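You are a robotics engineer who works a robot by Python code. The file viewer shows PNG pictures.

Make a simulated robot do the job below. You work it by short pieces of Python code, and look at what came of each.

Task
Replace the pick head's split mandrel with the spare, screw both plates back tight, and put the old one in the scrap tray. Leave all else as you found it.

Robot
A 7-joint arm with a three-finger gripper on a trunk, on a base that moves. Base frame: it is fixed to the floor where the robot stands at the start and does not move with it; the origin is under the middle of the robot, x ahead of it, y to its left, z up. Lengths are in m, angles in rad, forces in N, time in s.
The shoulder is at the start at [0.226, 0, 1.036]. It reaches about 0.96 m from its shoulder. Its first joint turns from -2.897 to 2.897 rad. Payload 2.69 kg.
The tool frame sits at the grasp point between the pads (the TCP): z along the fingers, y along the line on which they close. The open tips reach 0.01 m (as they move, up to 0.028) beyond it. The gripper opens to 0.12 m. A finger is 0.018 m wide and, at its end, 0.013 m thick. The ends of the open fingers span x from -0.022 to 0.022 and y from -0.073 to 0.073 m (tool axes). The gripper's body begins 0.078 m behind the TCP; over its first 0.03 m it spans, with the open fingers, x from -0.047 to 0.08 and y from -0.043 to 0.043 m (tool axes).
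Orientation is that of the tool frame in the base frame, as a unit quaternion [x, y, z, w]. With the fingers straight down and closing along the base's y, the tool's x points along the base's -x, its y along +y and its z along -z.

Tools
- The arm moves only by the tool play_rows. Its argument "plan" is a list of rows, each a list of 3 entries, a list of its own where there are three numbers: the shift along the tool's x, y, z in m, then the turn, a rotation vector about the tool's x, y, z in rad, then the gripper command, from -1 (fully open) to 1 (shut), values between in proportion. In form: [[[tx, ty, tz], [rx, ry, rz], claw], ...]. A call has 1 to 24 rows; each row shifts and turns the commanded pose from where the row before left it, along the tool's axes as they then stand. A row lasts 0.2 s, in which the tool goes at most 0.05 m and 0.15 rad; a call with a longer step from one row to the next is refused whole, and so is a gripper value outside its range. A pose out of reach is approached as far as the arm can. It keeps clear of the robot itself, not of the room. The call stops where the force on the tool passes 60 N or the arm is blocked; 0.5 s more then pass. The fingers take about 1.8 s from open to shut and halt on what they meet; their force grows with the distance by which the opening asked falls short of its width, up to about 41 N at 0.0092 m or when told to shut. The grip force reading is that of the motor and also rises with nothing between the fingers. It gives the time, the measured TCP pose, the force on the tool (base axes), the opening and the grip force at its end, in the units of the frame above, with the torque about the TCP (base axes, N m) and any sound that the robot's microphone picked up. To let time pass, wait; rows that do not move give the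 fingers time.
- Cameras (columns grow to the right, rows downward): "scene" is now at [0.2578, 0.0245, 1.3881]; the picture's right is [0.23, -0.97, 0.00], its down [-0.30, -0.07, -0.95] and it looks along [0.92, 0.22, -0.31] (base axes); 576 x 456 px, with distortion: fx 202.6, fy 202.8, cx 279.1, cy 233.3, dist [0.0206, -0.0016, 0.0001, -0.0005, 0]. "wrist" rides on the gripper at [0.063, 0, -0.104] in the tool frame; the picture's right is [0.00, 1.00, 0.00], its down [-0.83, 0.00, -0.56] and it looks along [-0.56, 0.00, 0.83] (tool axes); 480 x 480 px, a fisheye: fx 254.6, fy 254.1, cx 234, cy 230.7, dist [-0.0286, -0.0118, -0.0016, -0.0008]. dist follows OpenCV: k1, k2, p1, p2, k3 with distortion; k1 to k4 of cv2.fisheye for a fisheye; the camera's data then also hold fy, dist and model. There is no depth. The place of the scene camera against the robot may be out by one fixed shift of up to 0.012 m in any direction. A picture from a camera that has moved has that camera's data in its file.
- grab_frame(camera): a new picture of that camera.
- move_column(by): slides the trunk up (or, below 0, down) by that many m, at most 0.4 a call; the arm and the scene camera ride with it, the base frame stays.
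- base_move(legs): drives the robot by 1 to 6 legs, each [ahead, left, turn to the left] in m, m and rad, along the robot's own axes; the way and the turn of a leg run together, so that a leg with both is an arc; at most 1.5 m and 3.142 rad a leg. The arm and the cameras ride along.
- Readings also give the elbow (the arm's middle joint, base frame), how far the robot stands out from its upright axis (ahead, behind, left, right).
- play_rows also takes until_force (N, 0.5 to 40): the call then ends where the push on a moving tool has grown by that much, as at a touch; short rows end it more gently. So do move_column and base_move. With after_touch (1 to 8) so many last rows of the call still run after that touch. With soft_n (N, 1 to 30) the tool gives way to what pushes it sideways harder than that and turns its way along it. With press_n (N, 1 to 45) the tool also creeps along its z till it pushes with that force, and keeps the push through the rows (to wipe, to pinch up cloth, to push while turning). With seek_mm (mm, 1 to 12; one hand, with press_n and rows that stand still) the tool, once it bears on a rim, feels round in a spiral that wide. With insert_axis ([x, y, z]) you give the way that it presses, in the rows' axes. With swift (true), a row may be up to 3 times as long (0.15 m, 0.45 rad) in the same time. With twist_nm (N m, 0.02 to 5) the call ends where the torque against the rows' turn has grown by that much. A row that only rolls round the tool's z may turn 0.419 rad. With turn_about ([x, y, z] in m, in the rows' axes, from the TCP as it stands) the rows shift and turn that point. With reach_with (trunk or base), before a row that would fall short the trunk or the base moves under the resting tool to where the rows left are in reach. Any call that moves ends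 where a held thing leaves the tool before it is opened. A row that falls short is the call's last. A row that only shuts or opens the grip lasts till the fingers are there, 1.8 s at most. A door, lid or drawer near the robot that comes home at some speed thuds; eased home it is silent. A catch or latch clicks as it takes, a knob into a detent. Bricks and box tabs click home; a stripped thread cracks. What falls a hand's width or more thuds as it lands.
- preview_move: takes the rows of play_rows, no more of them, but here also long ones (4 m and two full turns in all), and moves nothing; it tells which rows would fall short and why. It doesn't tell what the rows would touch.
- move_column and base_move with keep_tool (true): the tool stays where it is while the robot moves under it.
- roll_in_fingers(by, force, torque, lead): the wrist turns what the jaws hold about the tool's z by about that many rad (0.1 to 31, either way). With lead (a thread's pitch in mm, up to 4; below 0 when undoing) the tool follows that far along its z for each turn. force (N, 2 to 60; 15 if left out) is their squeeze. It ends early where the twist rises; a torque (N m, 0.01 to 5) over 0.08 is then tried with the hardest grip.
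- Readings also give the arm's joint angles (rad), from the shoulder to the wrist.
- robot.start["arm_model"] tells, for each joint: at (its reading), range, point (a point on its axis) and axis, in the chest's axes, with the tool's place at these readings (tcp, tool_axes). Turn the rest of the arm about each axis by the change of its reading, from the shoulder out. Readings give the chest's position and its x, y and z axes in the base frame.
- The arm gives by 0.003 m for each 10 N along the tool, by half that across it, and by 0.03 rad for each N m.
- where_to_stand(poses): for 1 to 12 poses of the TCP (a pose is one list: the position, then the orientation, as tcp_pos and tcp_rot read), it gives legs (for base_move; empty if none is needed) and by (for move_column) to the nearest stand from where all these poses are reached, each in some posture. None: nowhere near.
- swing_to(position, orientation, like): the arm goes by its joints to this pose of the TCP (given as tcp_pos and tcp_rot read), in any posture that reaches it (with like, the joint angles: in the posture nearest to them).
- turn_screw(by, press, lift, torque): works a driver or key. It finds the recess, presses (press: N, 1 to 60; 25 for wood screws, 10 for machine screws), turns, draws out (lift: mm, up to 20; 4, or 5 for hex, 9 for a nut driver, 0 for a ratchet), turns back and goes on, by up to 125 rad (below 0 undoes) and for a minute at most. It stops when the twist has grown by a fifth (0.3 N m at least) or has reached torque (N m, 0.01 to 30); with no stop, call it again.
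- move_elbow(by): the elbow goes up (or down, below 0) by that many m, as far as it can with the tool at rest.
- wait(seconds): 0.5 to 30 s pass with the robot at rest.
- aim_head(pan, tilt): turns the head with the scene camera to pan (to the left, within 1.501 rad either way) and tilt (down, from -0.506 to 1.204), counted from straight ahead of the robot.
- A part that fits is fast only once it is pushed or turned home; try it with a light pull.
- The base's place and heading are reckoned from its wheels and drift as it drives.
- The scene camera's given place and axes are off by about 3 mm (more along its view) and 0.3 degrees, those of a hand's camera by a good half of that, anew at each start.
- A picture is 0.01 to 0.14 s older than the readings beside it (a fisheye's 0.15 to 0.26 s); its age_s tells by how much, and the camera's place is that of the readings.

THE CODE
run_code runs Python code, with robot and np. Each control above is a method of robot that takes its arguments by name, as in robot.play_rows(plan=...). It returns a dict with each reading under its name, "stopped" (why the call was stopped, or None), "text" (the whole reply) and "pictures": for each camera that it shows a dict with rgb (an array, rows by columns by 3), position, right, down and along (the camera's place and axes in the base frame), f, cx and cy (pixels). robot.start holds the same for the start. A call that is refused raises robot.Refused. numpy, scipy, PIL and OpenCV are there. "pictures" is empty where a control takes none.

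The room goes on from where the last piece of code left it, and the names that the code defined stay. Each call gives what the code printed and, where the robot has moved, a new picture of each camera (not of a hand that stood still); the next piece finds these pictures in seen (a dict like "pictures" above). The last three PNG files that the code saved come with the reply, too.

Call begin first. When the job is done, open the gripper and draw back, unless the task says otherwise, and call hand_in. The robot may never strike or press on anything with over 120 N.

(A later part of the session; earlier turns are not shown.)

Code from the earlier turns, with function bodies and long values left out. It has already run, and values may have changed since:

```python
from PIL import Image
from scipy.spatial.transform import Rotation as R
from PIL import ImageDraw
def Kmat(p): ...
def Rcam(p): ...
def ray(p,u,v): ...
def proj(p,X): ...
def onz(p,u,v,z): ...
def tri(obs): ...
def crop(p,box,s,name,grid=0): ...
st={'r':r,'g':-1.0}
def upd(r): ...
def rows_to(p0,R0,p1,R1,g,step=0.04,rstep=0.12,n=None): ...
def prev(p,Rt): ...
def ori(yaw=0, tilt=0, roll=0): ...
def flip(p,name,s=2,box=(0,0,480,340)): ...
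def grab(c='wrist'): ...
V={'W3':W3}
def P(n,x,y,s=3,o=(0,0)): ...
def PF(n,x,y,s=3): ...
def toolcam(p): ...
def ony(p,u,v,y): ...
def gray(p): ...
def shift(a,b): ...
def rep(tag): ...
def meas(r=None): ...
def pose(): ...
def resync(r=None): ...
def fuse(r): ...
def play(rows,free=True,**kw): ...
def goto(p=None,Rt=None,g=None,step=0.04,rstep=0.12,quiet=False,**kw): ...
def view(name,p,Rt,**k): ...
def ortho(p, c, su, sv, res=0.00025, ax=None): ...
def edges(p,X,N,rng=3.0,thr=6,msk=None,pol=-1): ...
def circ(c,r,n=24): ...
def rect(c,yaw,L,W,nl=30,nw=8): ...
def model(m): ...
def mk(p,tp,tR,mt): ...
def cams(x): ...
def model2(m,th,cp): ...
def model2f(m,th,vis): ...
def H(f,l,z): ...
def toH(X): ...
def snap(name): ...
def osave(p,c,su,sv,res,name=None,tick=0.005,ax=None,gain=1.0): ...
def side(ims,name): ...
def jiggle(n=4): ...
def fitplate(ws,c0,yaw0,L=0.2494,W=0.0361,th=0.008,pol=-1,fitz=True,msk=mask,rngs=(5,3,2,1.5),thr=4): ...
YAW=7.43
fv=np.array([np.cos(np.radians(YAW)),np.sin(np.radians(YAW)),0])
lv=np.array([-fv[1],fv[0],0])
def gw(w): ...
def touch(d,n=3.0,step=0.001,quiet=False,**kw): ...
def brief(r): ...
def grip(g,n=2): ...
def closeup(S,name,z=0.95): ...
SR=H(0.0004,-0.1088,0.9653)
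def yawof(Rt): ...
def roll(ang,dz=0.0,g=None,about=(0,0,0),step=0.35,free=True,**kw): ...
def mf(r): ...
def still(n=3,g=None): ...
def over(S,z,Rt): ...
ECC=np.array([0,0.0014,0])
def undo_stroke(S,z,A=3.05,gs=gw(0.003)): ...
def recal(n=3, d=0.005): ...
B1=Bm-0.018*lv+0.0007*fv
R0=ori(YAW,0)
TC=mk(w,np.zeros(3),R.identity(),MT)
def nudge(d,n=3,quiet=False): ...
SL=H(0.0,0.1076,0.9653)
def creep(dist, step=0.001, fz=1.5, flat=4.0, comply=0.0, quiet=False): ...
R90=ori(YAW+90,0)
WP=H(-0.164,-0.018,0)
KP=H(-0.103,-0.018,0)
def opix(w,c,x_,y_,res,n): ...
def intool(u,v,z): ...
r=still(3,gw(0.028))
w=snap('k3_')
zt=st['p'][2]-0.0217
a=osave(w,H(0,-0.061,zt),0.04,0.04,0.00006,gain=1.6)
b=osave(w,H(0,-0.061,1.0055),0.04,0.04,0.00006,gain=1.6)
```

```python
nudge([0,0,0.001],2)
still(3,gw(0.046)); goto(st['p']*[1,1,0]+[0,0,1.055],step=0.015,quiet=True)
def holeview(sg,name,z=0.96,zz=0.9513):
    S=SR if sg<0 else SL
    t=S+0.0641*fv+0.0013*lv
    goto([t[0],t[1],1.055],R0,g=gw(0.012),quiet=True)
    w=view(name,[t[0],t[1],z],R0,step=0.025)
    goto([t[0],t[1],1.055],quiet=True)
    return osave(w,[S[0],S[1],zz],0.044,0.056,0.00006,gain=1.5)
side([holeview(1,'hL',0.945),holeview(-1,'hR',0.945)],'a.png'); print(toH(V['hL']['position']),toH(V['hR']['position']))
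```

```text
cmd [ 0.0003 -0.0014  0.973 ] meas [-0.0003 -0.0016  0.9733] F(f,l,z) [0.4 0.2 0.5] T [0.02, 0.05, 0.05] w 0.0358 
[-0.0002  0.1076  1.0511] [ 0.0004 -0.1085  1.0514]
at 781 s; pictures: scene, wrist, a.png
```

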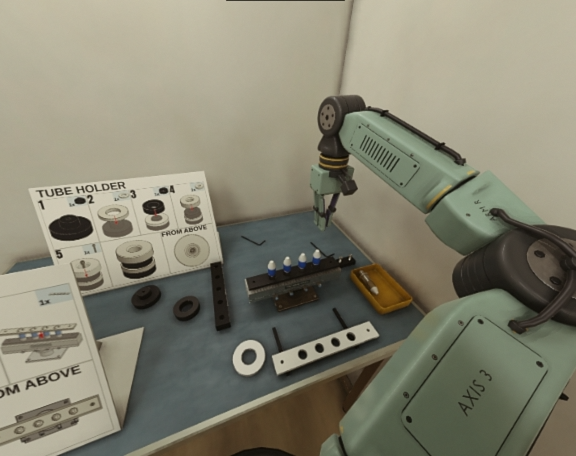

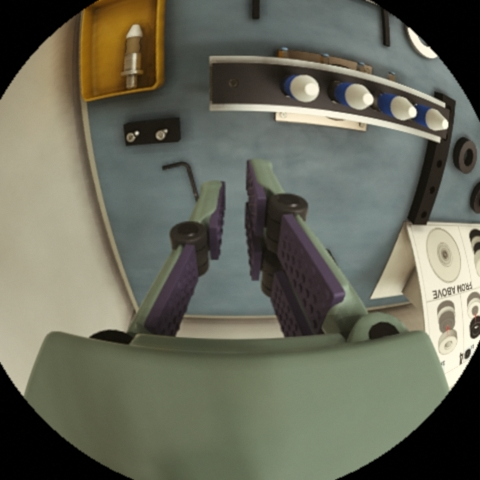

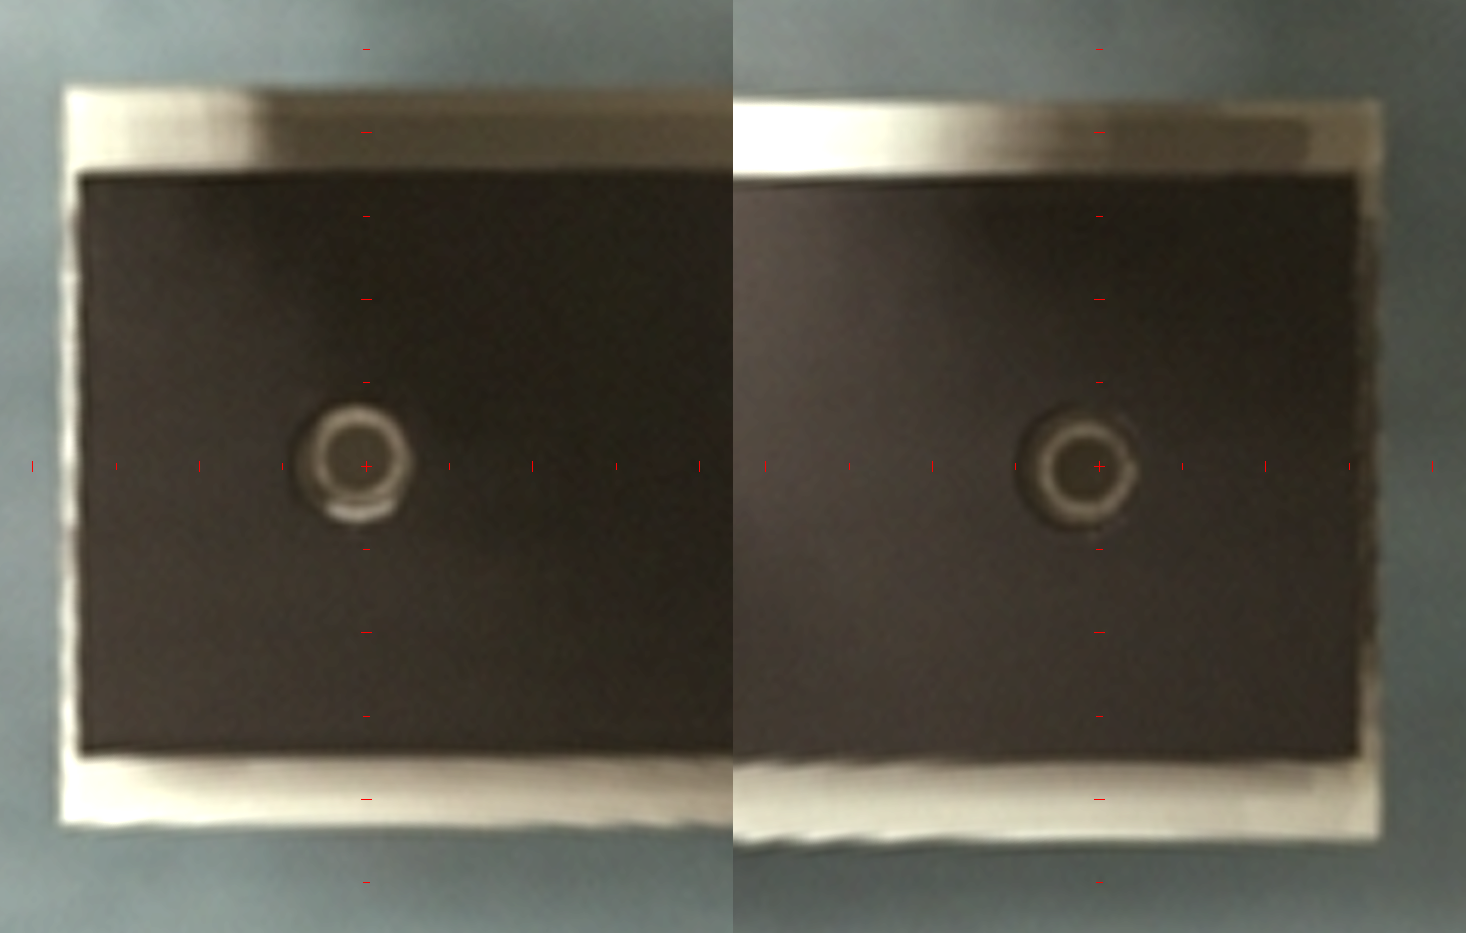

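```python
goto(H(-0.05,-0.05,1.06),R0,g=gw(0.044),quiet=True)
goto(H(-0.10,-0.018,1.05),R90,quiet=True)
goto(WP+[0,0,0.98],quiet=True); recal(3)
w=view('w1',WP+[0,0,0.95],R90,step=0.02)
print(shift(gray(V['p8'])[20:150,180:300],gray(w)[20:150,180:300]))
goto(WP+[0,0,0.91],step=0.012,quiet=True)
creep(0.012,0.003,fz=1.5,quiet=True); goto(WP+[0,0,0.8976],quiet=True)
r=still(3,gw(0.028)); brief(r)
nudge([0,0,0.003]); nudge([0,0,0.005])
goto(WP+[0,0,0.96],step=0.015,quiet=True); goto(H(-0.10,-0.01,1.055),step=0.025,quiet=True)
goto(H(0.0003,-0.0008,1.055),step=0.02,quiet=True); recal(3)
goto(H(0.0003,-0.0008,1.036),step=0.008,quiet=True)
creep(0.012,0.004,fz=0.8,flat=2)
w=snap('w2'); zt=st['p'][2]-0.0217
a=osave(w,H(0,-0.061,zt),0.04,0.04,0.00006,gain=1.0); side([a,Image.fromarray(w['rgb']).crop((180,0,290,334)).resize((220,668),Image.BICUBIC)],'a.png'); print(toH(w['position']))
```

```text
[ 0.1061 -1.0122]
t 796.0 H [-0.1644 -0.0177  0.8982] rot [0.753, -0.658, 0.0, -0.002] F [-0.6, -0.7, 1.0] T [-0.01, 0.01, 0.0] w 0.0358 ff 30.8 q7 -1.084 ['mean force: [-0.13, 0.12, 0.15]']
cmd [-0.164  -0.018   0.9007] meas [-0.1637 -0.0181  0.8998] F(f,l,z) [-0.2  0.  -0.7] T [0.02, -0.01, 0.04] w 0.0358 
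cmd [-0.164  -0.018   0.9057] meas [-0.1636 -0.0182  0.9059] F(f,l,z) [-0.1 -0.1 -0.6] T [-0.01, 0.0, 0.03] w 0.0358 
cmd [ 0.0002 -0.0006  1.0319] meas [-0.0002  0.0001  1.0316] F(f,l,z) [-0.3  0.1 -0.7] T [-0.01, -0.04, 0.0] w 0.0358 
cmd [ 0.0002 -0.0006  1.0279] meas [-0.0012 -0.0001  1.0272] F(f,l,z) [ 0.2  0.  -0.9] T [-0.02, -0.02, 0.0] w 0.0358 
cmd [ 0.0002 -0.0006  1.0239] meas [ 0.0002 -0.0007  1.0236] F(f,l,z) [-0.  -0.2 -0.6] T [-0.03, -0.01, 0.06] w 0.0358 
[ 0.0013 -0.0651  1.1296]
at 809 s; pictures: scene, wrist, a.png
```

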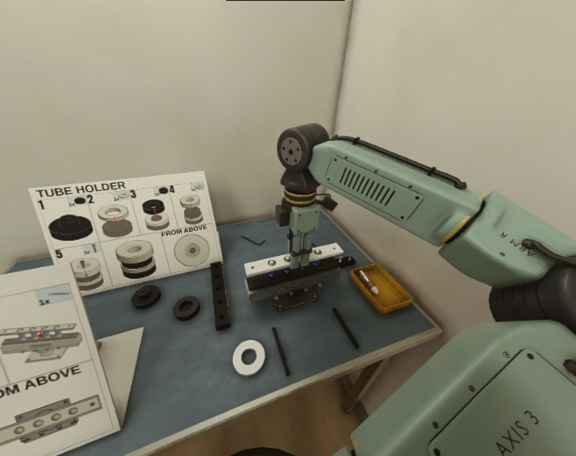

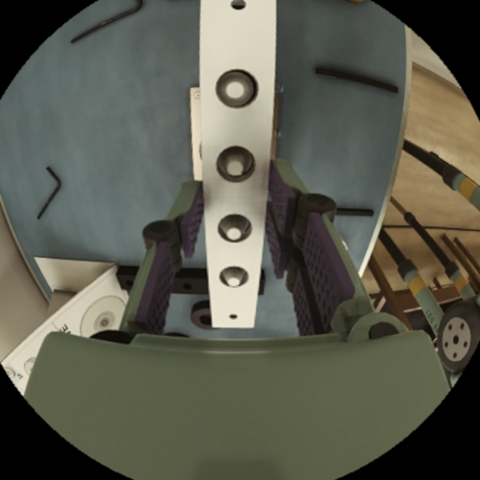

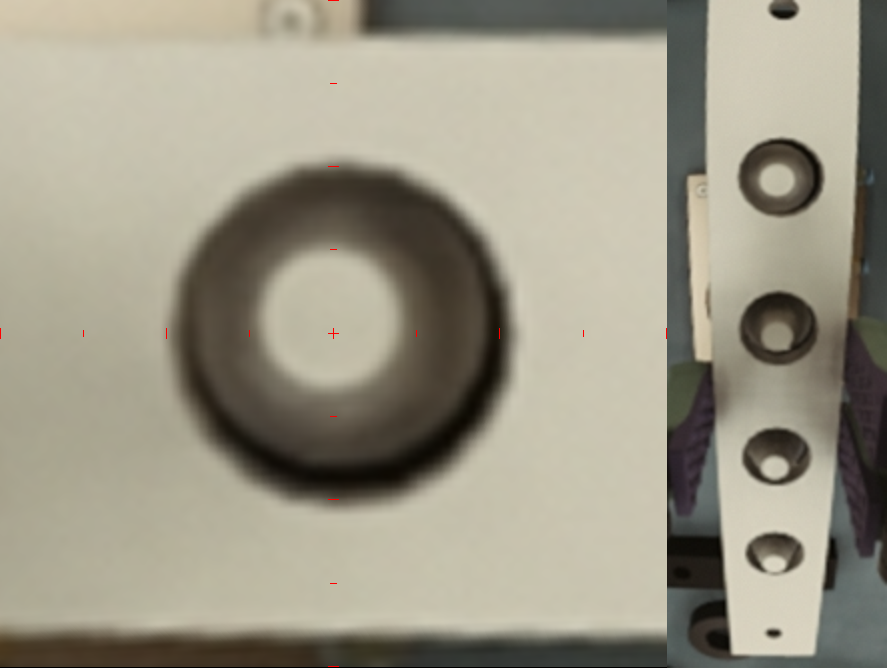

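```python
goto(st['p']+0.00045*fv+0.0007*lv+[0,0,-0.002],R.from_euler('z',0.43,degrees=True)*st['R'],quiet=True)
w=snap('w3'); zt=st['p'][2]-0.0217
a=osave(w,H(0,-0.061,zt),0.04,0.04,0.00006,gain=1.0); side([a,Image.fromarray(w['rgb']).crop((205,190,265,330)).resize((286,668),Image.BICUBIC)],'a.png')
creep(0.044,0.002,fz=1.5,flat=4,comply=0.00012)
```

```text
cmd [0.0006 0.0002 1.0199] meas [0.0001 0.0011 1.0192] F(f,l,z) [ 0.3 -0.2 -0.8] T [-0.03, -0.04, -0.06] w 0.0358 
cmd [0.0006 0.0002 1.0179] meas [ 0.0005 -0.0004  1.018 ] F(f,l,z) [-0.1  0.  -0.7] T [0.05, 0.02, 0.01] w 0.0358 
cmd [0.0006 0.0002 1.0159] meas [-0.      0.0006  1.0155] F(f,l,z) [-0.1  0.2 -0.4] T [0.01, 0.02, 0.0] w 0.0358 
cmd [0.0006 0.0002 1.0139] meas [0.0005 0.0005 1.014 ] F(f,l,z) [-0.1  0.2 -0.8] T [0.0, -0.02, 0.0] w 0.0358 
cmd [0.0006 0.0002 1.0119] meas [0.0004 0.001  1.0117] F(f,l,z) [-0.1 -0.4 -0.6] T [-0.02, 0.0, 0.02] w 0.0358 
cmd [0.0006 0.0002 1.0099] meas [ 0.0008 -0.0005  1.0094] F(f,l,z) [ 0.1 -0.1 -0.5] T [0.0, -0.03, 0.01] w 0.0358 
cmd [0.0006 0.0002 1.0079] meas [-0.0001  0.0008  1.0071] F(f,l,z) [ 0.2  0.1 -0.3] T [-0.02, 0.0, 0.0] w 0.0358 
cmd [0.0006 0.0002 1.0059] meas [ 0.0003 -0.0002  1.0057] F(f,l,z) [-0.1  0.  -0.9] T [-0.02, 0.01, -0.01] w 0.0358 
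cmd [0.0006 0.0002 1.0039] meas [0.0007 0.0009 1.0041] F(f,l,z) [ 0.3 -0.2 -0.5] T [0.01, 0.0, 0.02] w 0.0358 
cmd [0.0006 0.0002 1.0019] meas [0.0002 0.0015 1.0017] F(f,l,z) [ 0.3 -0.3 -0.7] T [0.03, -0.01, -0.04] w 0.0358 
cmd [0.0006 0.0002 0.9999] meas [ 0.0007 -0.0004  0.9996] F(f,l,z) [ 0.2 -0.2 -0.5] T [0.01, 0.01, -0.02] w 0.0358 
cmd [0.0006 0.0002 0.9979] meas [-0.0001  0.0003  0.998 ] F(f,l,z) [ 0.3  0.4 -0.7] T [0.03, 0.04, -0.02] w 0.0358 
cmd [0.0006 0.0002 0.9959] meas [0.0006 0.0003 0.9956] F(f,l,z) [ 0.1  0.3 -0.6] T [0.01, -0.01, 0.01] w 0.0358 
cmd [0.0006 0.0002 0.9939] meas [0.0003 0.0002 0.9944] F(f,l,z) [-0.1  0.  -0.4] T [-0.01, -0.01, 0.01] w 0.0358 
cmd [0.0006 0.0002 0.9919] meas [-0.0005 -0.      0.9907] F(f,l,z) [ 0.2 -0.  -0.9] T [0.01, 0.02, -0.06] w 0.0358 
cmd [0.0006 0.0002 0.9899] meas [-0.0013 -0.0007  0.9899] F(f,l,z) [-0.3  0.  -0.6] T [0.0, 0.02, -0.03] w 0.0358 
cmd [0.0006 0.0002 0.9879] meas [ 0.0005 -0.0002  0.9882] F(f,l,z) [ 0.   0.3 -0.9] T [-0.01, 0.05, 0.04] w 0.0358 
cmd [0.0006 0.0002 0.9859] meas [ 0.0004 -0.0001  0.9851] F(f,l,z) [-0.3 -0.  -0.2] T [0.0, 0.02, -0.01] w 0.0358 
cmd [0.0006 0.0002 0.9839] meas [ 0.001  -0.0014  0.9831] F(f,l,z) [-0.3  0.2 -0.6] T [-0.01, -0.01, 0.01] w 0.0358 
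cmd [0.0006 0.0002 0.9819] meas [0.002  0.0003 0.9824] F(f,l,z) [-0.1  0.   0. ] T [-0.01, -0.03, 0.0] w 0.0358 
cmd [0.0006 0.0002 0.9799] meas [0.002  0.0003 0.9824] F(f,l,z) [ 0.3 -0.2  4.8] T [-0.05, 0.03, 0.0] w 0.0358
at 825 s; pictures: scene, wrist, a.png
```

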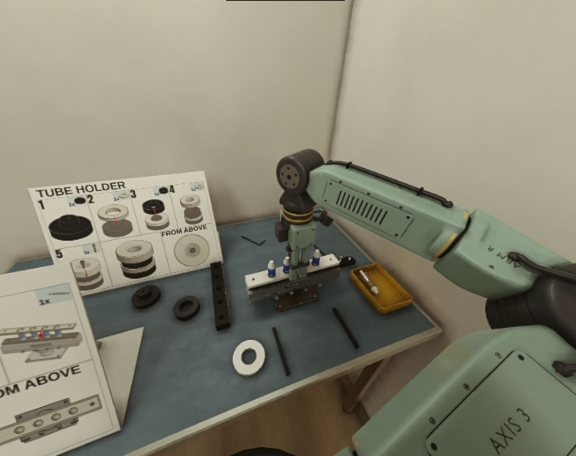

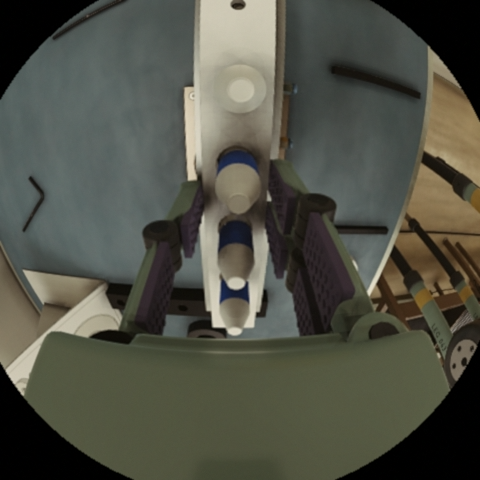

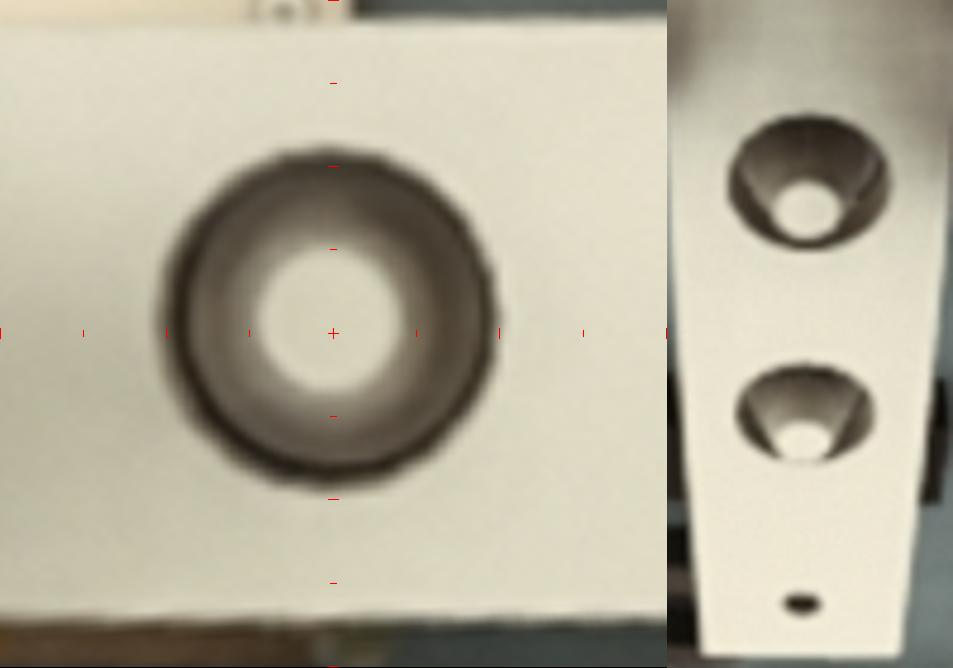

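```python
nudge([0,0,0.0016],2)
still(3,gw(0.046)); goto(st['p']*[1,1,0]+[0,0,1.055],step=0.015,quiet=True)
side([holeview(1,'hL2',0.945,0.9593),holeview(-1,'hR2',0.945,0.9593)],'a.png'); print(toH(V['hL2']['position']),toH(V['hR2']['position']))
side([osave(V['hL2'],[SL[0],SL[1],0.9593],0.014,0.014,0.00002,gain=3),osave(V['hR2'],[SR[0],SR[1],0.9593],0.014,0.014,0.00002,gain=3)],'b.png')
```

```text
cmd [0.0006 0.0002 0.9815] meas [0.002  0.0003 0.9824] F(f,l,z) [-0.   0.2  2.7] T [0.01, 0.01, 0.01] w 0.0358 
[0.0003 0.1076 1.0512] [ 0.0005 -0.1089  1.0511]
at 839 s; pictures: scene, wrist, a.png, b.png
```

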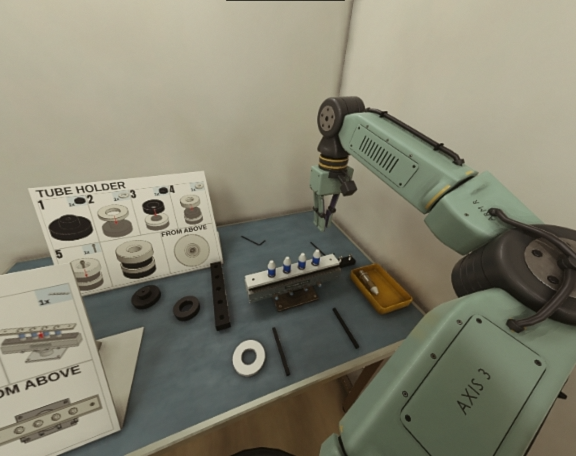

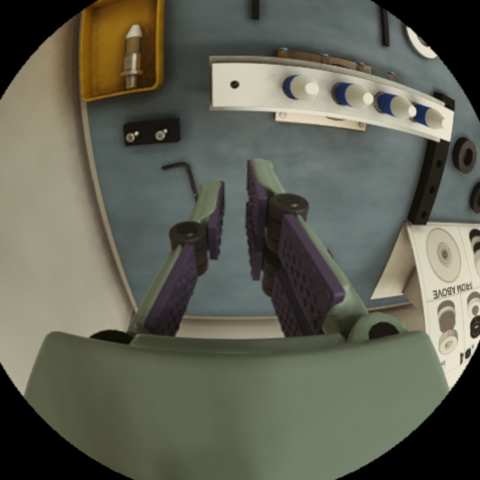

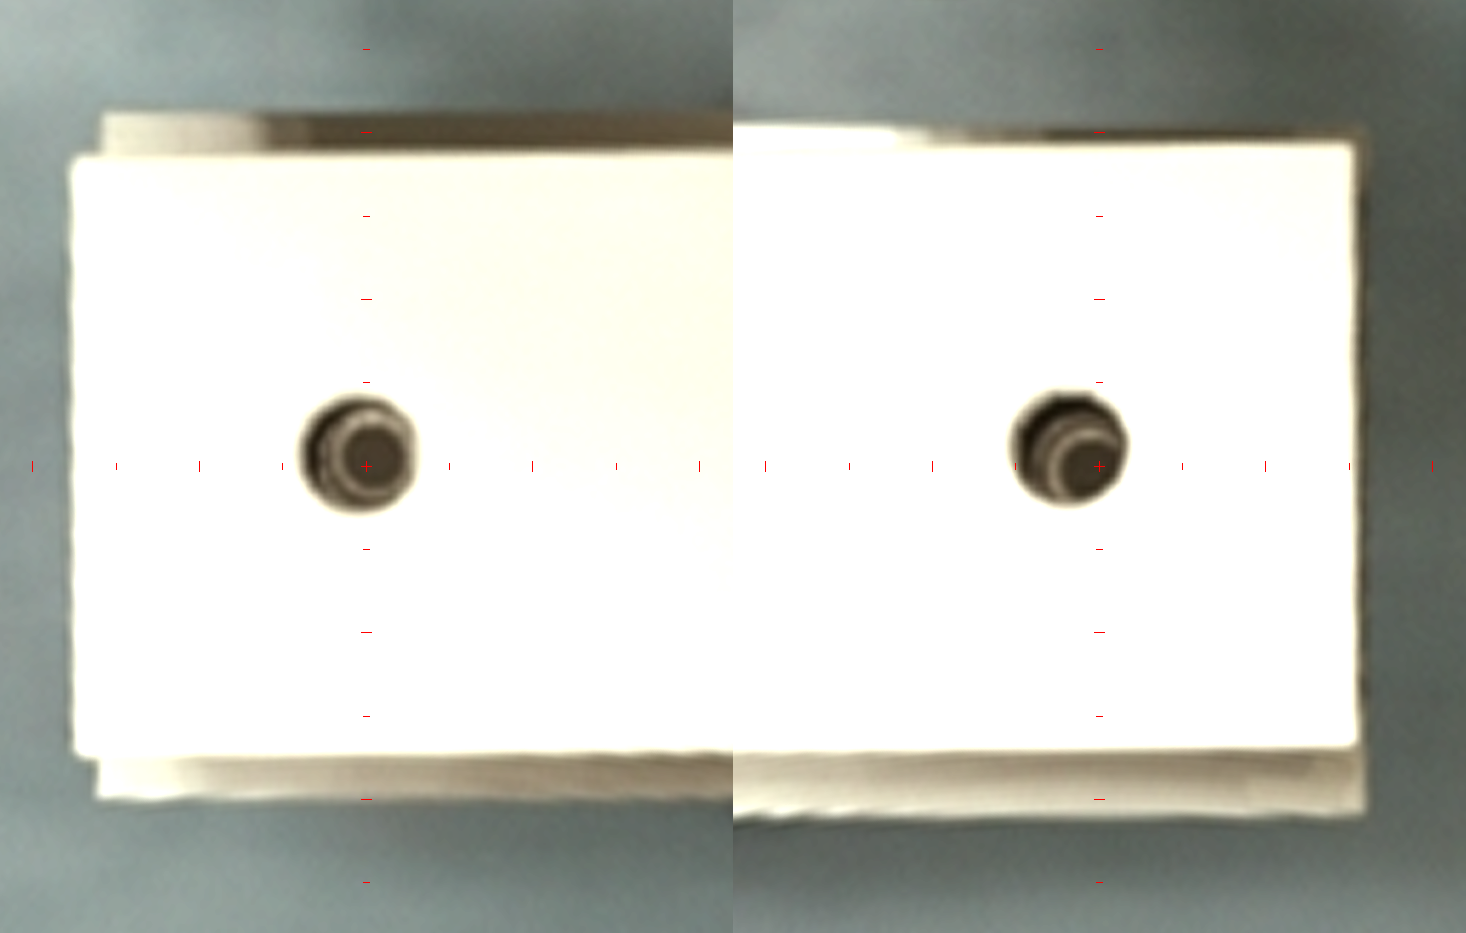

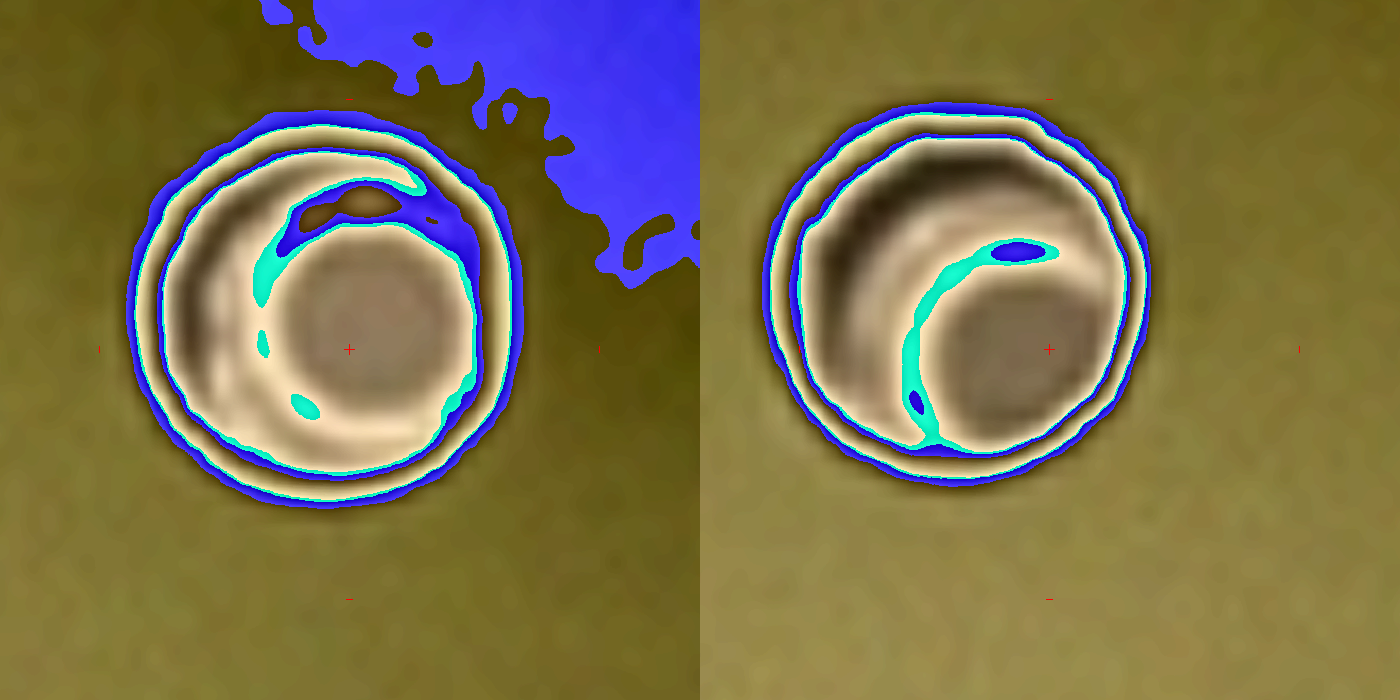

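```python
def osave(p,c,su,sv,res,name=None,tick=0.005,ax=None,gain=1.0):
    o=np.clip(ortho(p,c,su,sv,res,ax)*float(gain),0,255).astype(np.uint8); im=Image.fromarray(o); d=ImageDraw.Draw(im); w_,h_=im.size; cx,cy=(w_-1)/2,(h_-1)/2
    for k in range(-60,61):
        L=5 if k%2==0 else 3
        d.line([cx+k*tick/res,cy-L,cx+k*tick/res,cy+L],fill='red'); d.line([cx-L,cy+k*tick/res,cx+L,cy+k*tick/res],fill='red')
    if name: im.save(name)
    return im
goto(over(B1,1.05,R0),R0,g=gw(0.018),quiet=True); recal(3)
w=view('e1',over(B1-0.0005*fv,0.9425,R0),R0,step=0.02)
crop(w,(190,140,290,220),8,'a.png',10); print(proj(w,B1*[1,1,0]+[0,0,0.8955]))
```

```text
[236.1841 182.0532]
at 845 s; pictures: scene, wrist, a.png
```

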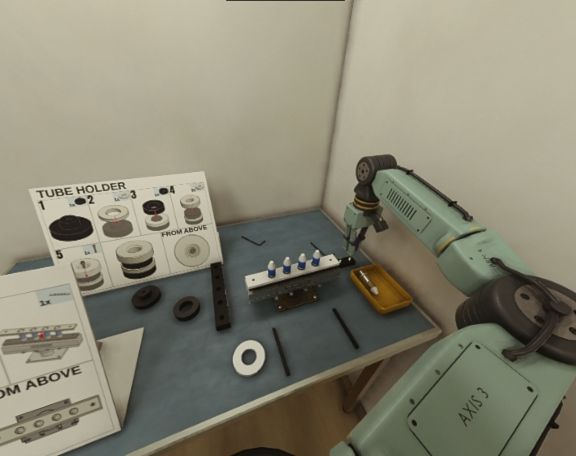

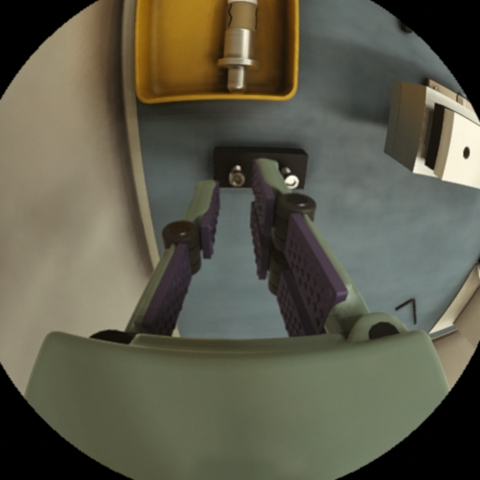

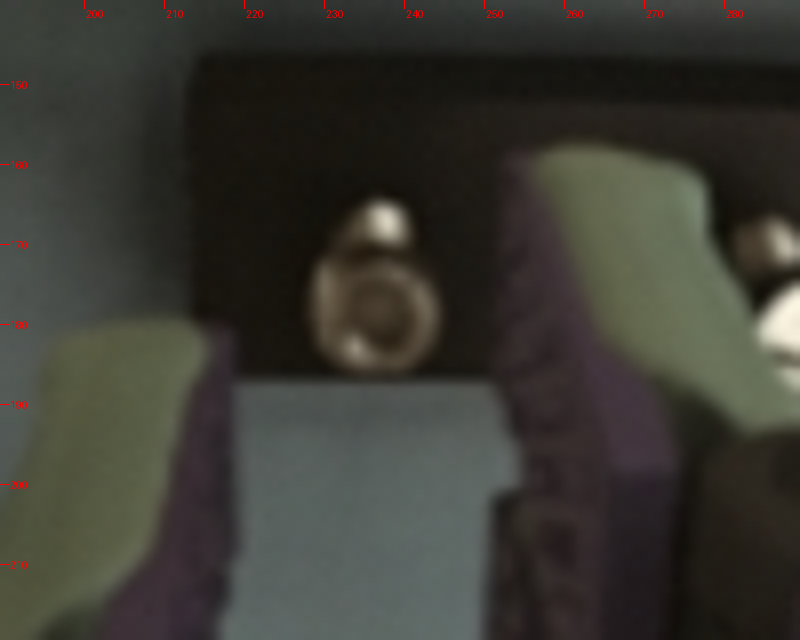

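```python
goto(st['p']*[1,1,0]-0.0013*fv+[0,0,0.9135],step=0.008)
w=snap('e2'); crop(w,(190,160,290,240),8,'a.png',10)
r=still(3,gw(0.002)); brief(r)
for i in range(3):
    f=nudge([0,0,0.003],2)
goto(st['p']*[1,1,0]+[0,0,0.945],step=0.006)
w=snap('e3'); crop(w,(205,150,270,220),12,'b.png',5)
```

```text
t 846.6 H [ 0.0551 -0.2236  0.9125] rot [-0.065, 0.998, -0.001, 0.001] F [-0.6, -0.7, 0.6] T [-0.02, 0.03, 0.0] w 0.018 ff 0.1 q7 -0.045 []
t 848.4 H [ 0.0549 -0.2235  0.9122] rot [-0.065, 0.998, -0.001, 0.001] F [-0.5, -0.5, -0.7] T [-0.05, -0.02, -0.03] w 0.0065 ff 40.3 q7 -0.044 ['mean force: [0.06, -0.12, -0.11]']
cmd [ 0.0538 -0.2242  0.9164] meas [ 0.0541 -0.2238  0.9164] F(f,l,z) [-0.4 -2.1 -0.5] T [-0.13, -0.01, -0.02] w 0.006 
cmd [ 0.0538 -0.2242  0.9194] meas [ 0.0539 -0.2236  0.9195] F(f,l,z) [-0.4 -1.3 -0.2] T [-0.07, -0.02, -0.02] w 0.006 
cmd [ 0.0538 -0.2242  0.9224] meas [ 0.0528 -0.2236  0.9225] F(f,l,z) [ 0.1 -1.1  0.2] T [-0.01, 0.01, 0.01] w 0.006 
t 851.8 H [ 0.0539 -0.224   0.9468] rot [-0.065, 0.998, -0.001, 0.002] F [0.2, 0.7, -1.1] T [0.03, 0.01, -0.04] w 0.006 ff 40.4 q7 -0.056 []
at 852 s; pictures: scene, wrist, a.png, b.png
```

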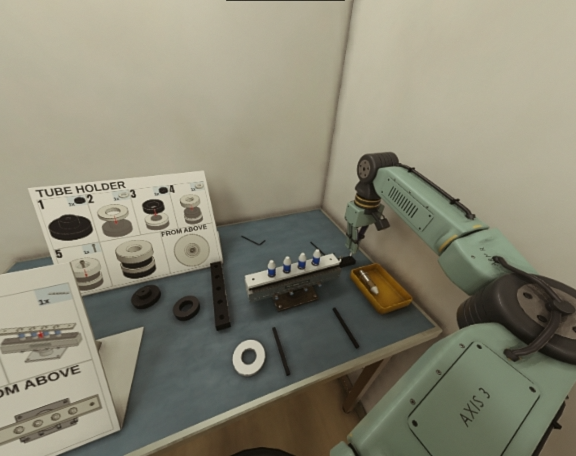

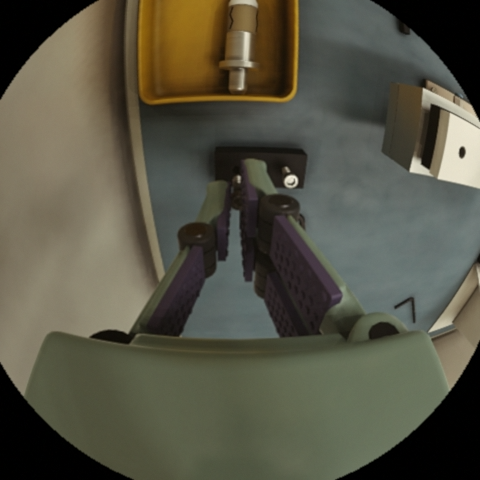

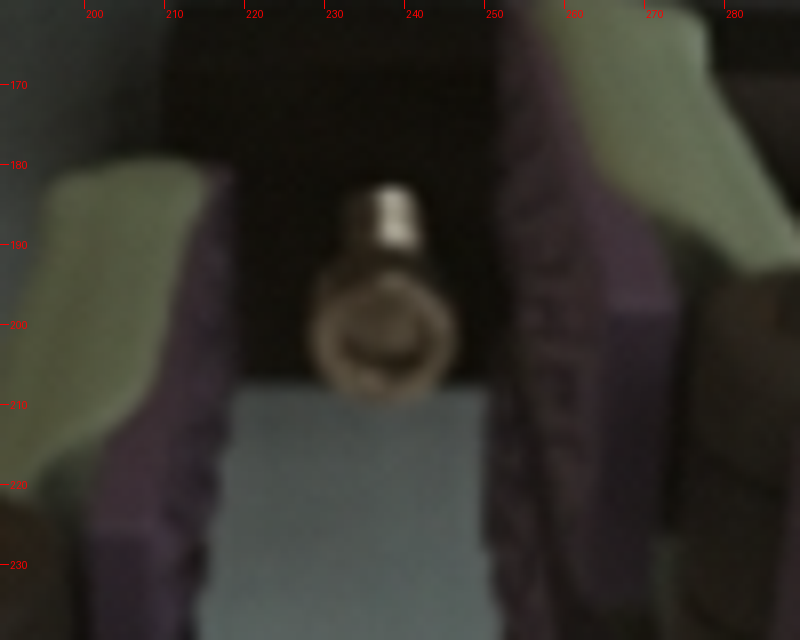

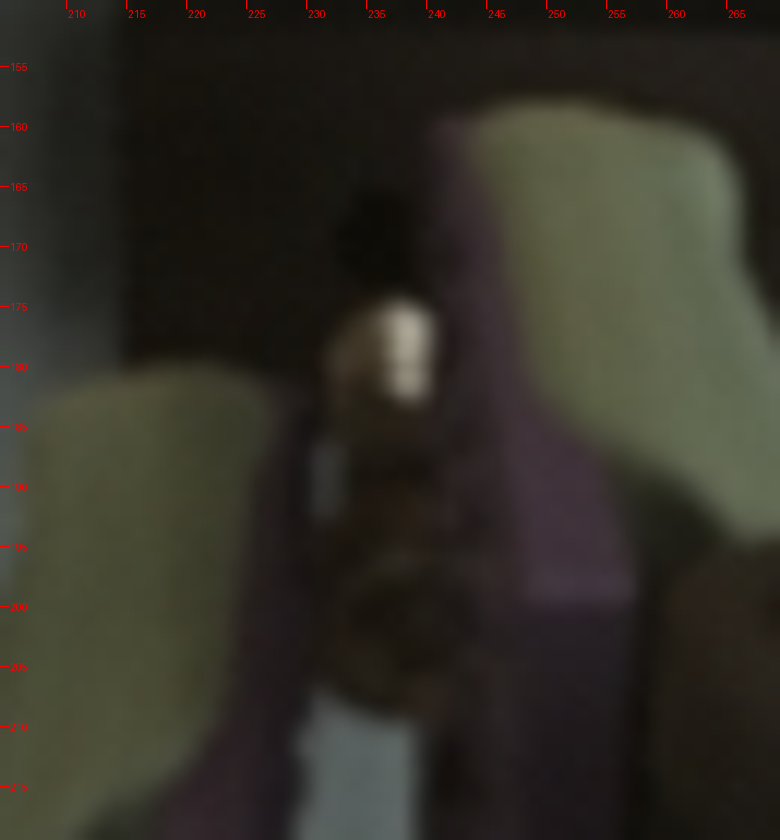

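```python
goto(st['p']*[1,1,0]+[0,0,1.05],step=0.025,quiet=True)
WR=H(0.0015,-0.1069,0.9593); TR=H(0.0002,-0.1082,0.9593)
goto(over(WR,1.05,R0),step=0.025,quiet=True); recal(3)
w=view('e4',over(WR,1.028,R0),R0,step=0.008)
crop(w,(215,155,260,215),16,'a.png',5); print(proj(w,WR),proj(TC,[0,0.0014,0.053]))
```

```text
[236.2021 170.1962] [236.6077 178.0852]
at 860 s; pictures: scene, wrist, a.png
```

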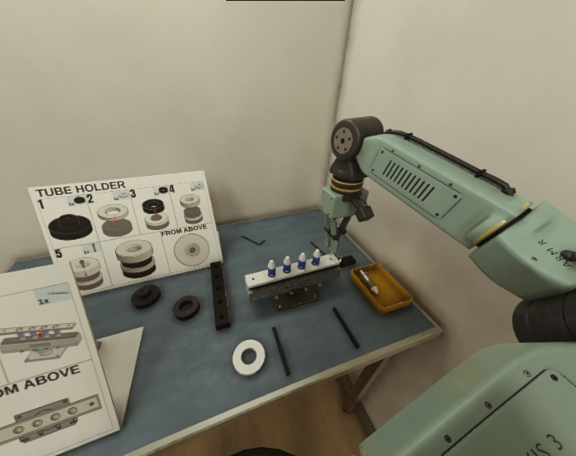

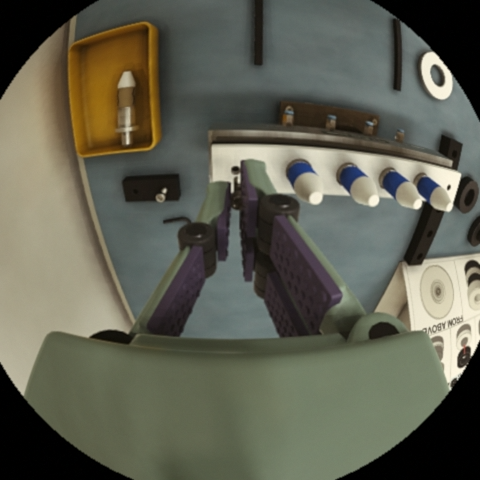

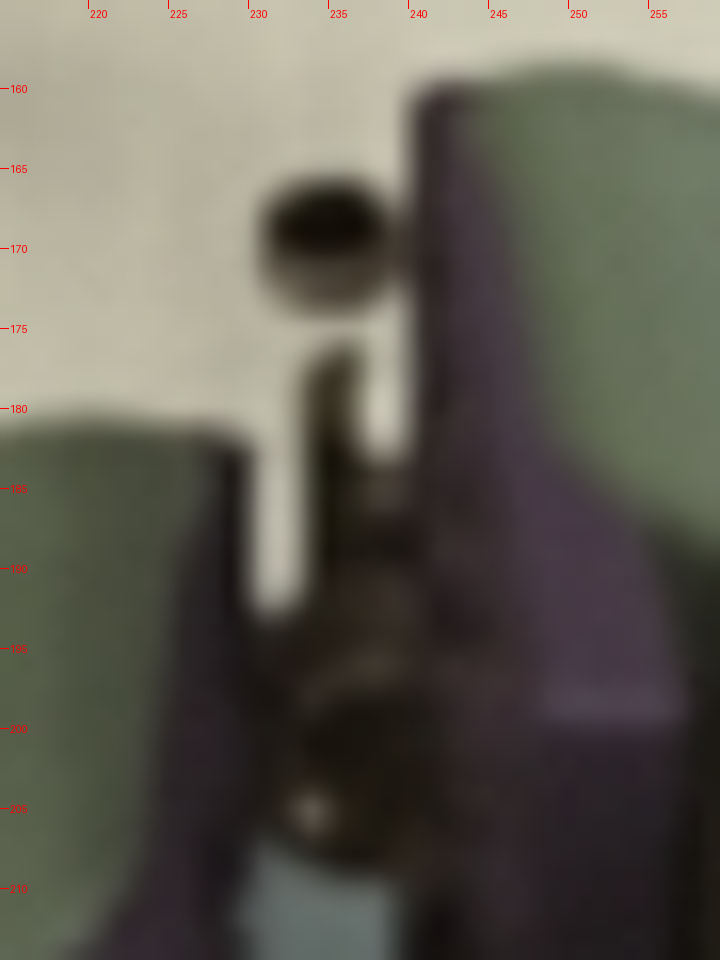

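```python
goto(st['p']*[1,1,0]-0.0009*lv+[0,0,1.016],step=0.006,quiet=True)
creep(0.009,0.001,fz=2.0,flat=3,comply=0.0001)
w=snap('e5'); crop(w,(215,155,260,215),16,'a.png',5)
```

```text
cmd [ 0.0016 -0.1092  1.015 ] meas [ 0.0015 -0.1086  1.0159] F(f,l,z) [-0.2  0.2 -0.3] T [-0.01, 0.01, 0.01] w 0.006 
cmd [ 0.0016 -0.1092  1.014 ] meas [ 0.0024 -0.1084  1.0143] F(f,l,z) [-0.1 -0.3 -0.3] T [0.0, 0.01, -0.02] w 0.006 
cmd [ 0.0016 -0.1092  1.013 ] meas [ 0.0021 -0.1093  1.012 ] F(f,l,z) [ 0.   0.1 -0.1] T [-0.01, 0.03, -0.01] w 0.006 
cmd [ 0.0016 -0.1092  1.012 ] meas [ 0.0021 -0.1092  1.012 ] F(f,l,z) [ 0.2 -0.2 -0.2] T [0.03, -0.02, -0.01] w 0.006 
cmd [ 0.0016 -0.1092  1.011 ] meas [ 0.0022 -0.1082  1.0102] F(f,l,z) [ 0.4 -0.4  0.1] T [0.05, -0.03, 0.04] w 0.006 
cmd [ 0.0016 -0.1092  1.01  ] meas [ 0.0024 -0.1092  1.0093] F(f,l,z) [ 0.   0.2 -0.4] T [-0.02, 0.03, 0.04] w 0.006 
cmd [ 0.0016 -0.1092  1.009 ] meas [-0.     -0.1085  1.0099] F(f,l,z) [0.2 0.2 0. ] T [0.04, -0.01, -0.02] w 0.006 
cmd [ 0.0016 -0.1092  1.008 ] meas [ 0.0015 -0.1091  1.0081] F(f,l,z) [0.1 0.1 0.2] T [-0.05, 0.02, -0.03] w 0.006 
cmd [ 0.0016 -0.1092  1.007 ] meas [ 0.0011 -0.109   1.0068] F(f,l,z) [ 0.4  0.3 -0.4] T [0.01, -0.02, 0.02] w 0.006
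at 868 s; pictures: scene, wrist, a.png
```

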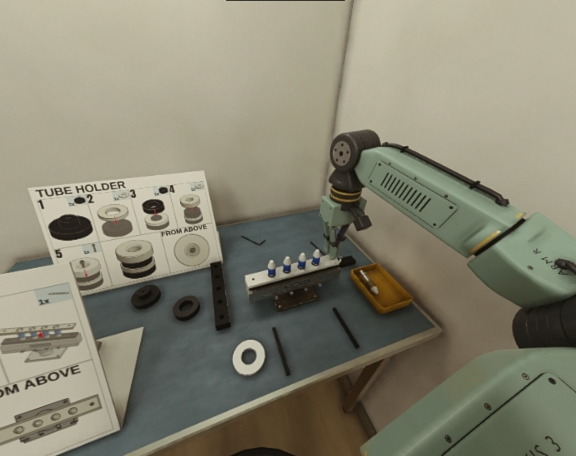

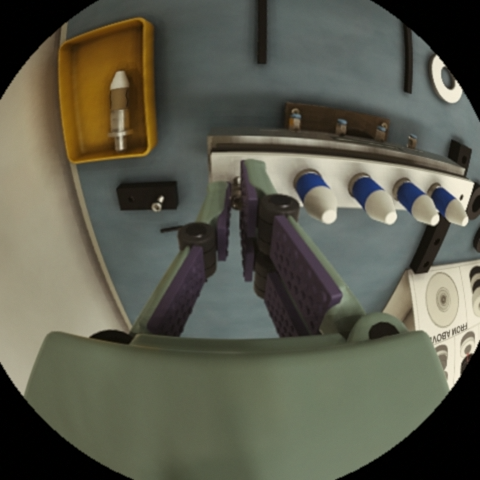

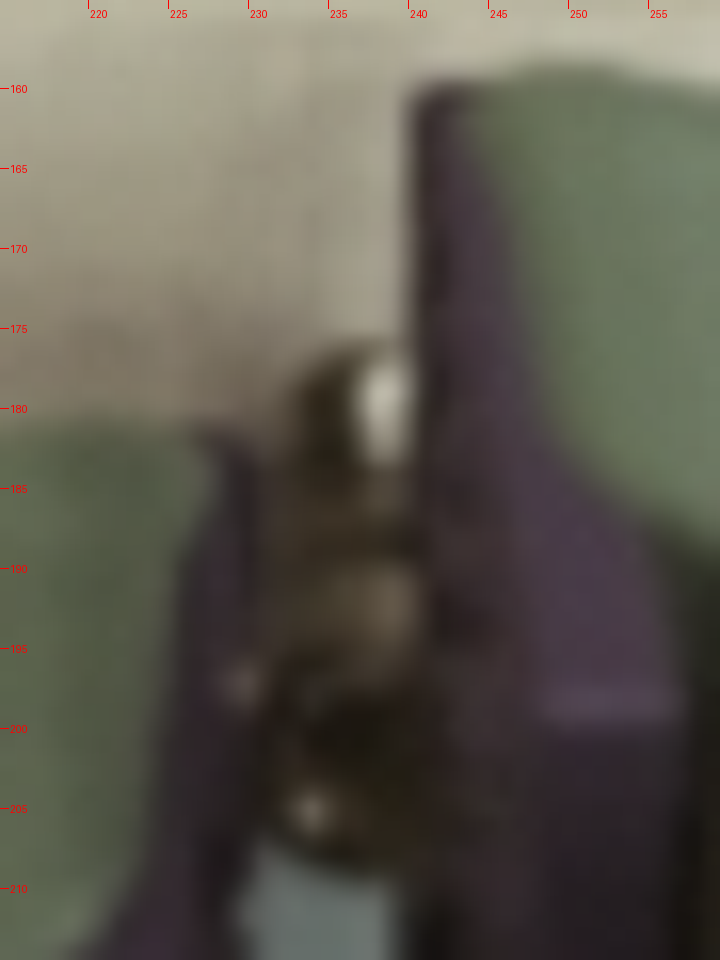

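```python
nudge(-0.0017*fv-0.0016*lv); nudge(0.0004*fv+0.0004*lv)
creep(0.022,0.001,fz=2.0,flat=4,comply=0.0001)
```

```text
cmd [-0.0001 -0.1108  1.007 ] meas [ 0.0004 -0.1109  1.006 ] F(f,l,z) [-0.1 -0.4  0.1] T [0.02, 0.01, -0.04] w 0.006 
cmd [ 0.0003 -0.1104  1.007 ] meas [ 0.0005 -0.1109  1.0061] F(f,l,z) [ 0.   0.2 -0.2] T [0.03, -0.04, 0.0] w 0.006 
cmd [ 0.0003 -0.1104  1.006 ] meas [-0.0006 -0.1117  1.0049] F(f,l,z) [ 0.1 -0.2 -0. ] T [-0.04, -0.01, 0.05] w 0.006 
cmd [ 0.0003 -0.1104  1.005 ] meas [-0.0008 -0.1114  1.0048] F(f,l,z) [ 0.7  0.  -0.3] T [0.02, 0.0, -0.04] w 0.006 
cmd [ 0.0003 -0.1104  1.004 ] meas [-0.0011 -0.1107  1.0031] F(f,l,z) [-0.1 -0.2 -0. ] T [0.02, -0.02, -0.02] w 0.006 
cmd [ 0.0003 -0.1104  1.003 ] meas [-0.0011 -0.1107  1.0031] F(f,l,z) [-0.2 -0.1 -0.2] T [0.01, 0.01, 0.02] w 0.006 
cmd [ 0.0003 -0.1104  1.002 ] meas [ 0.0005 -0.1111  1.0023] F(f,l,z) [ 0.3  0.  -0.2] T [-0.02, 0.0, -0.03] w 0.006 
cmd [ 0.0003 -0.1104  1.001 ] meas [ 0.0004 -0.1102  1.0005] F(f,l,z) [-0.2  0.1  0.1] T [0.02, 0.03, -0.02] w 0.006 
cmd [ 0.0003 -0.1104  1.    ] meas [-0.     -0.1107  0.9992] F(f,l,z) [ 0.1 -0.  -0. ] T [-0.03, -0.05, 0.02] w 0.006 
cmd [ 0.0003 -0.1104  0.999 ] meas [ 0.0003 -0.1107  0.9993] F(f,l,z) [ 0.1 -0.   0. ] T [-0.02, -0.01, 0.03] w 0.006 
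cmd [ 0.0003 -0.1104  0.998 ] meas [ 0.0004 -0.1111  0.9983] F(f,l,z) [ 0.  -0.1 -0.4] T [0.01, 0.02, -0.02] w 0.006 
cmd [ 0.0003 -0.1104  0.997 ] meas [-0.0006 -0.1099  0.9982] F(f,l,z) [-0.2  0.5 -0.4] T [0.02, 0.01, -0.04] w 0.006 
cmd [ 0.0003 -0.1104  0.996 ] meas [ 0.0008 -0.1108  0.9957] F(f,l,z) [-0.1 -0.3  0.1] T [-0.05, 0.04, -0.01] w 0.006 
cmd [ 0.0003 -0.1104  0.995 ] meas [-0.0006 -0.1101  0.9938] F(f,l,z) [-0.   0.3 -0.2] T [0.0, 0.02, 0.01] w 0.006 
cmd [ 0.0003 -0.1104  0.994 ] meas [-0.0008 -0.1096  0.9937] F(f,l,z) [-0.1  0.2  0. ] T [-0.01, -0.01, -0.02] w 0.006 
cmd [ 0.0003 -0.1104  0.993 ] meas [ 0.0002 -0.1112  0.9912] F(f,l,z) [-0.3 -0.3 -0.2] T [0.01, 0.03, -0.05] w 0.006 
cmd [ 0.0003 -0.1104  0.992 ] meas [ 0.0002 -0.1112  0.9912] F(f,l,z) [ 0.4 -0.1  0.2] T [0.01, 0.04, 0.03] w 0.006 
cmd [ 0.0003 -0.1104  0.991 ] meas [ 0.0006 -0.111   0.9908] F(f,l,z) [ 0.2  0.1 -0.5] T [0.01, 0.01, 0.0] w 0.006 
cmd [ 0.0003 -0.1104  0.99  ] meas [-0.0002 -0.111   0.99  ] F(f,l,z) [-0.   0.1 -0.5] T [-0.03, 0.02, -0.02] w 0.006 
cmd [ 0.0003 -0.1104  0.989 ] meas [ 0.     -0.1102  0.989 ] F(f,l,z) [-0.1 -0.   0.2] T [0.01, 0.01, 0.0] w 0.006 
cmd [ 0.0003 -0.1104  0.988 ] meas [-0.0012 -0.1105  0.9879] F(f,l,z) [-0.3  1.  -1.4] T [-0.02, 0.02, 0.0] w 0.006 
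cmd [ 0.0002 -0.1103  0.987 ] meas [-0.0013 -0.1105  0.9879] F(f,l,z) [0.5 0.  2.2] T [0.0, 0.04, -0.01] w 0.0056
at 884 s; pictures: scene, wrist
```

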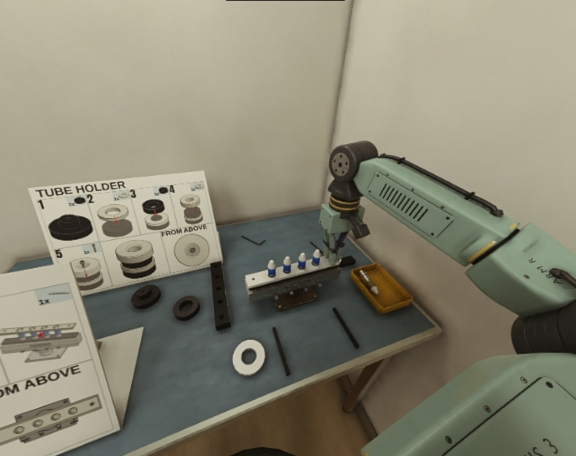

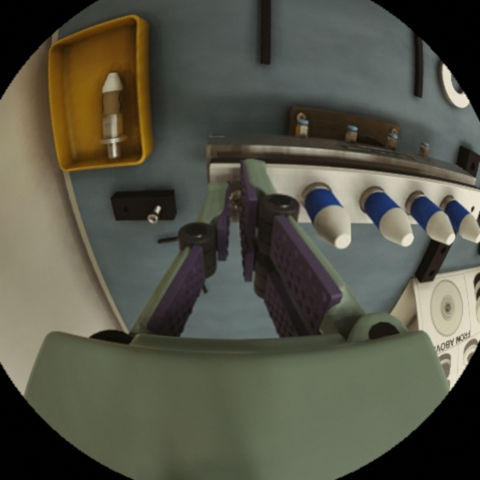

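```python
still(3,gw(0.018)); nudge([0,0,0.003],1); 
SRt=H(0.0001,-0.1088,0.9653)
w=snap('e6'); crop(w,(190,160,290,240),8,'a.png',10); print([proj(w,SRt+[0,0,k*0.001]) for k in (0,3,6)])
R180=ori(YAW+175,0); A=np.radians(175)
def do_stroke(S,z,gs=gw(0.003),pull=False,press=0.0006,tw=0.15):
    st['n']=min(st['n'],5)
    if abs(((yawof(st['R'])-YAW+180)%360)-180)<90: 
        goto(over(S,z+0.001,st['R']),quiet=True); roll(-A+np.radians(((yawof(st['R'])-YAW+180)%360)-180),about=ECC,step=0.4)
    goto(over(S,z,R180),R180,quiet=True)
    r=still(3,gs); f0=mf(r); w0=r['width']; ff=r['finger_force']; z0=r['tcp_pos'][2]
    play([[[0,0,press],[0,0,0],gs]],free=False)
    r=roll(A,dz=-A/2/np.pi*0.001,about=ECC,free=False,step=0.2,twist_nm=tw); t1=r['wrist_torque'][2]
    stp=r['stopped']
    if stp or 'out of reach' in r['text']: brief(r); return 'stop'
    r=still(3); fa=mf(r); fp=None
    if pull:
        d=0.002+max(0,fa[2])*0.0004
        fp=mf(play([[[0,0,-d],[0,0,0],gs]]+[[[0,0,0],[0,0,0],gs]]*3,free=False)); play([[[0,0,d],[0,0,0],gs]],free=False)
    print('z',z0,'w',w0,'ff',ff,'F0',f0,'F1',fa,'Tz',t1,'pull',fp,'w',r['width'])
    still(2,gw(0.018))
for i in range(2):
    o=do_stroke(SRt,0.991,pull=True)
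    if o: break
w=snap('e7'); crop(w,(190,160,290,240),8,'b.png',10); print([proj(w,SRt+[0,0,k*0.001]) for k in (0,3,6)])
```

```text
cmd [ 0.0002 -0.1103  0.99  ] meas [-0.0003 -0.1095  0.9888] F(f,l,z) [-0.8  0.3 -0.2] T [0.03, 0.01, -0.02] w 0.0179 
[array([237.2523, 196.9117]), array([237.3341, 199.2452]), array([237.4188, 201.6687])]
z 0.9899 w 0.0068 ff 31.6 F0 [ 0.35 -0.17  0.11] F1 [0.16 0.43 0.08] Tz -0.01 pull [-0.18  0.39 -4.97] w 0.0066
z 0.9906 w 0.0086 ff 23.6 F0 [-1.01 -1.32 -0.23] F1 [-0.61  0.83 -0.14] Tz 0.02 pull [-0.67  0.85 -4.64] w 0.0069
[array([236.5486, 196.6382]), array([236.6363, 198.9931]), array([236.7271, 201.4384])]
at 909 s; pictures: scene, wrist, a.png, b.png
```

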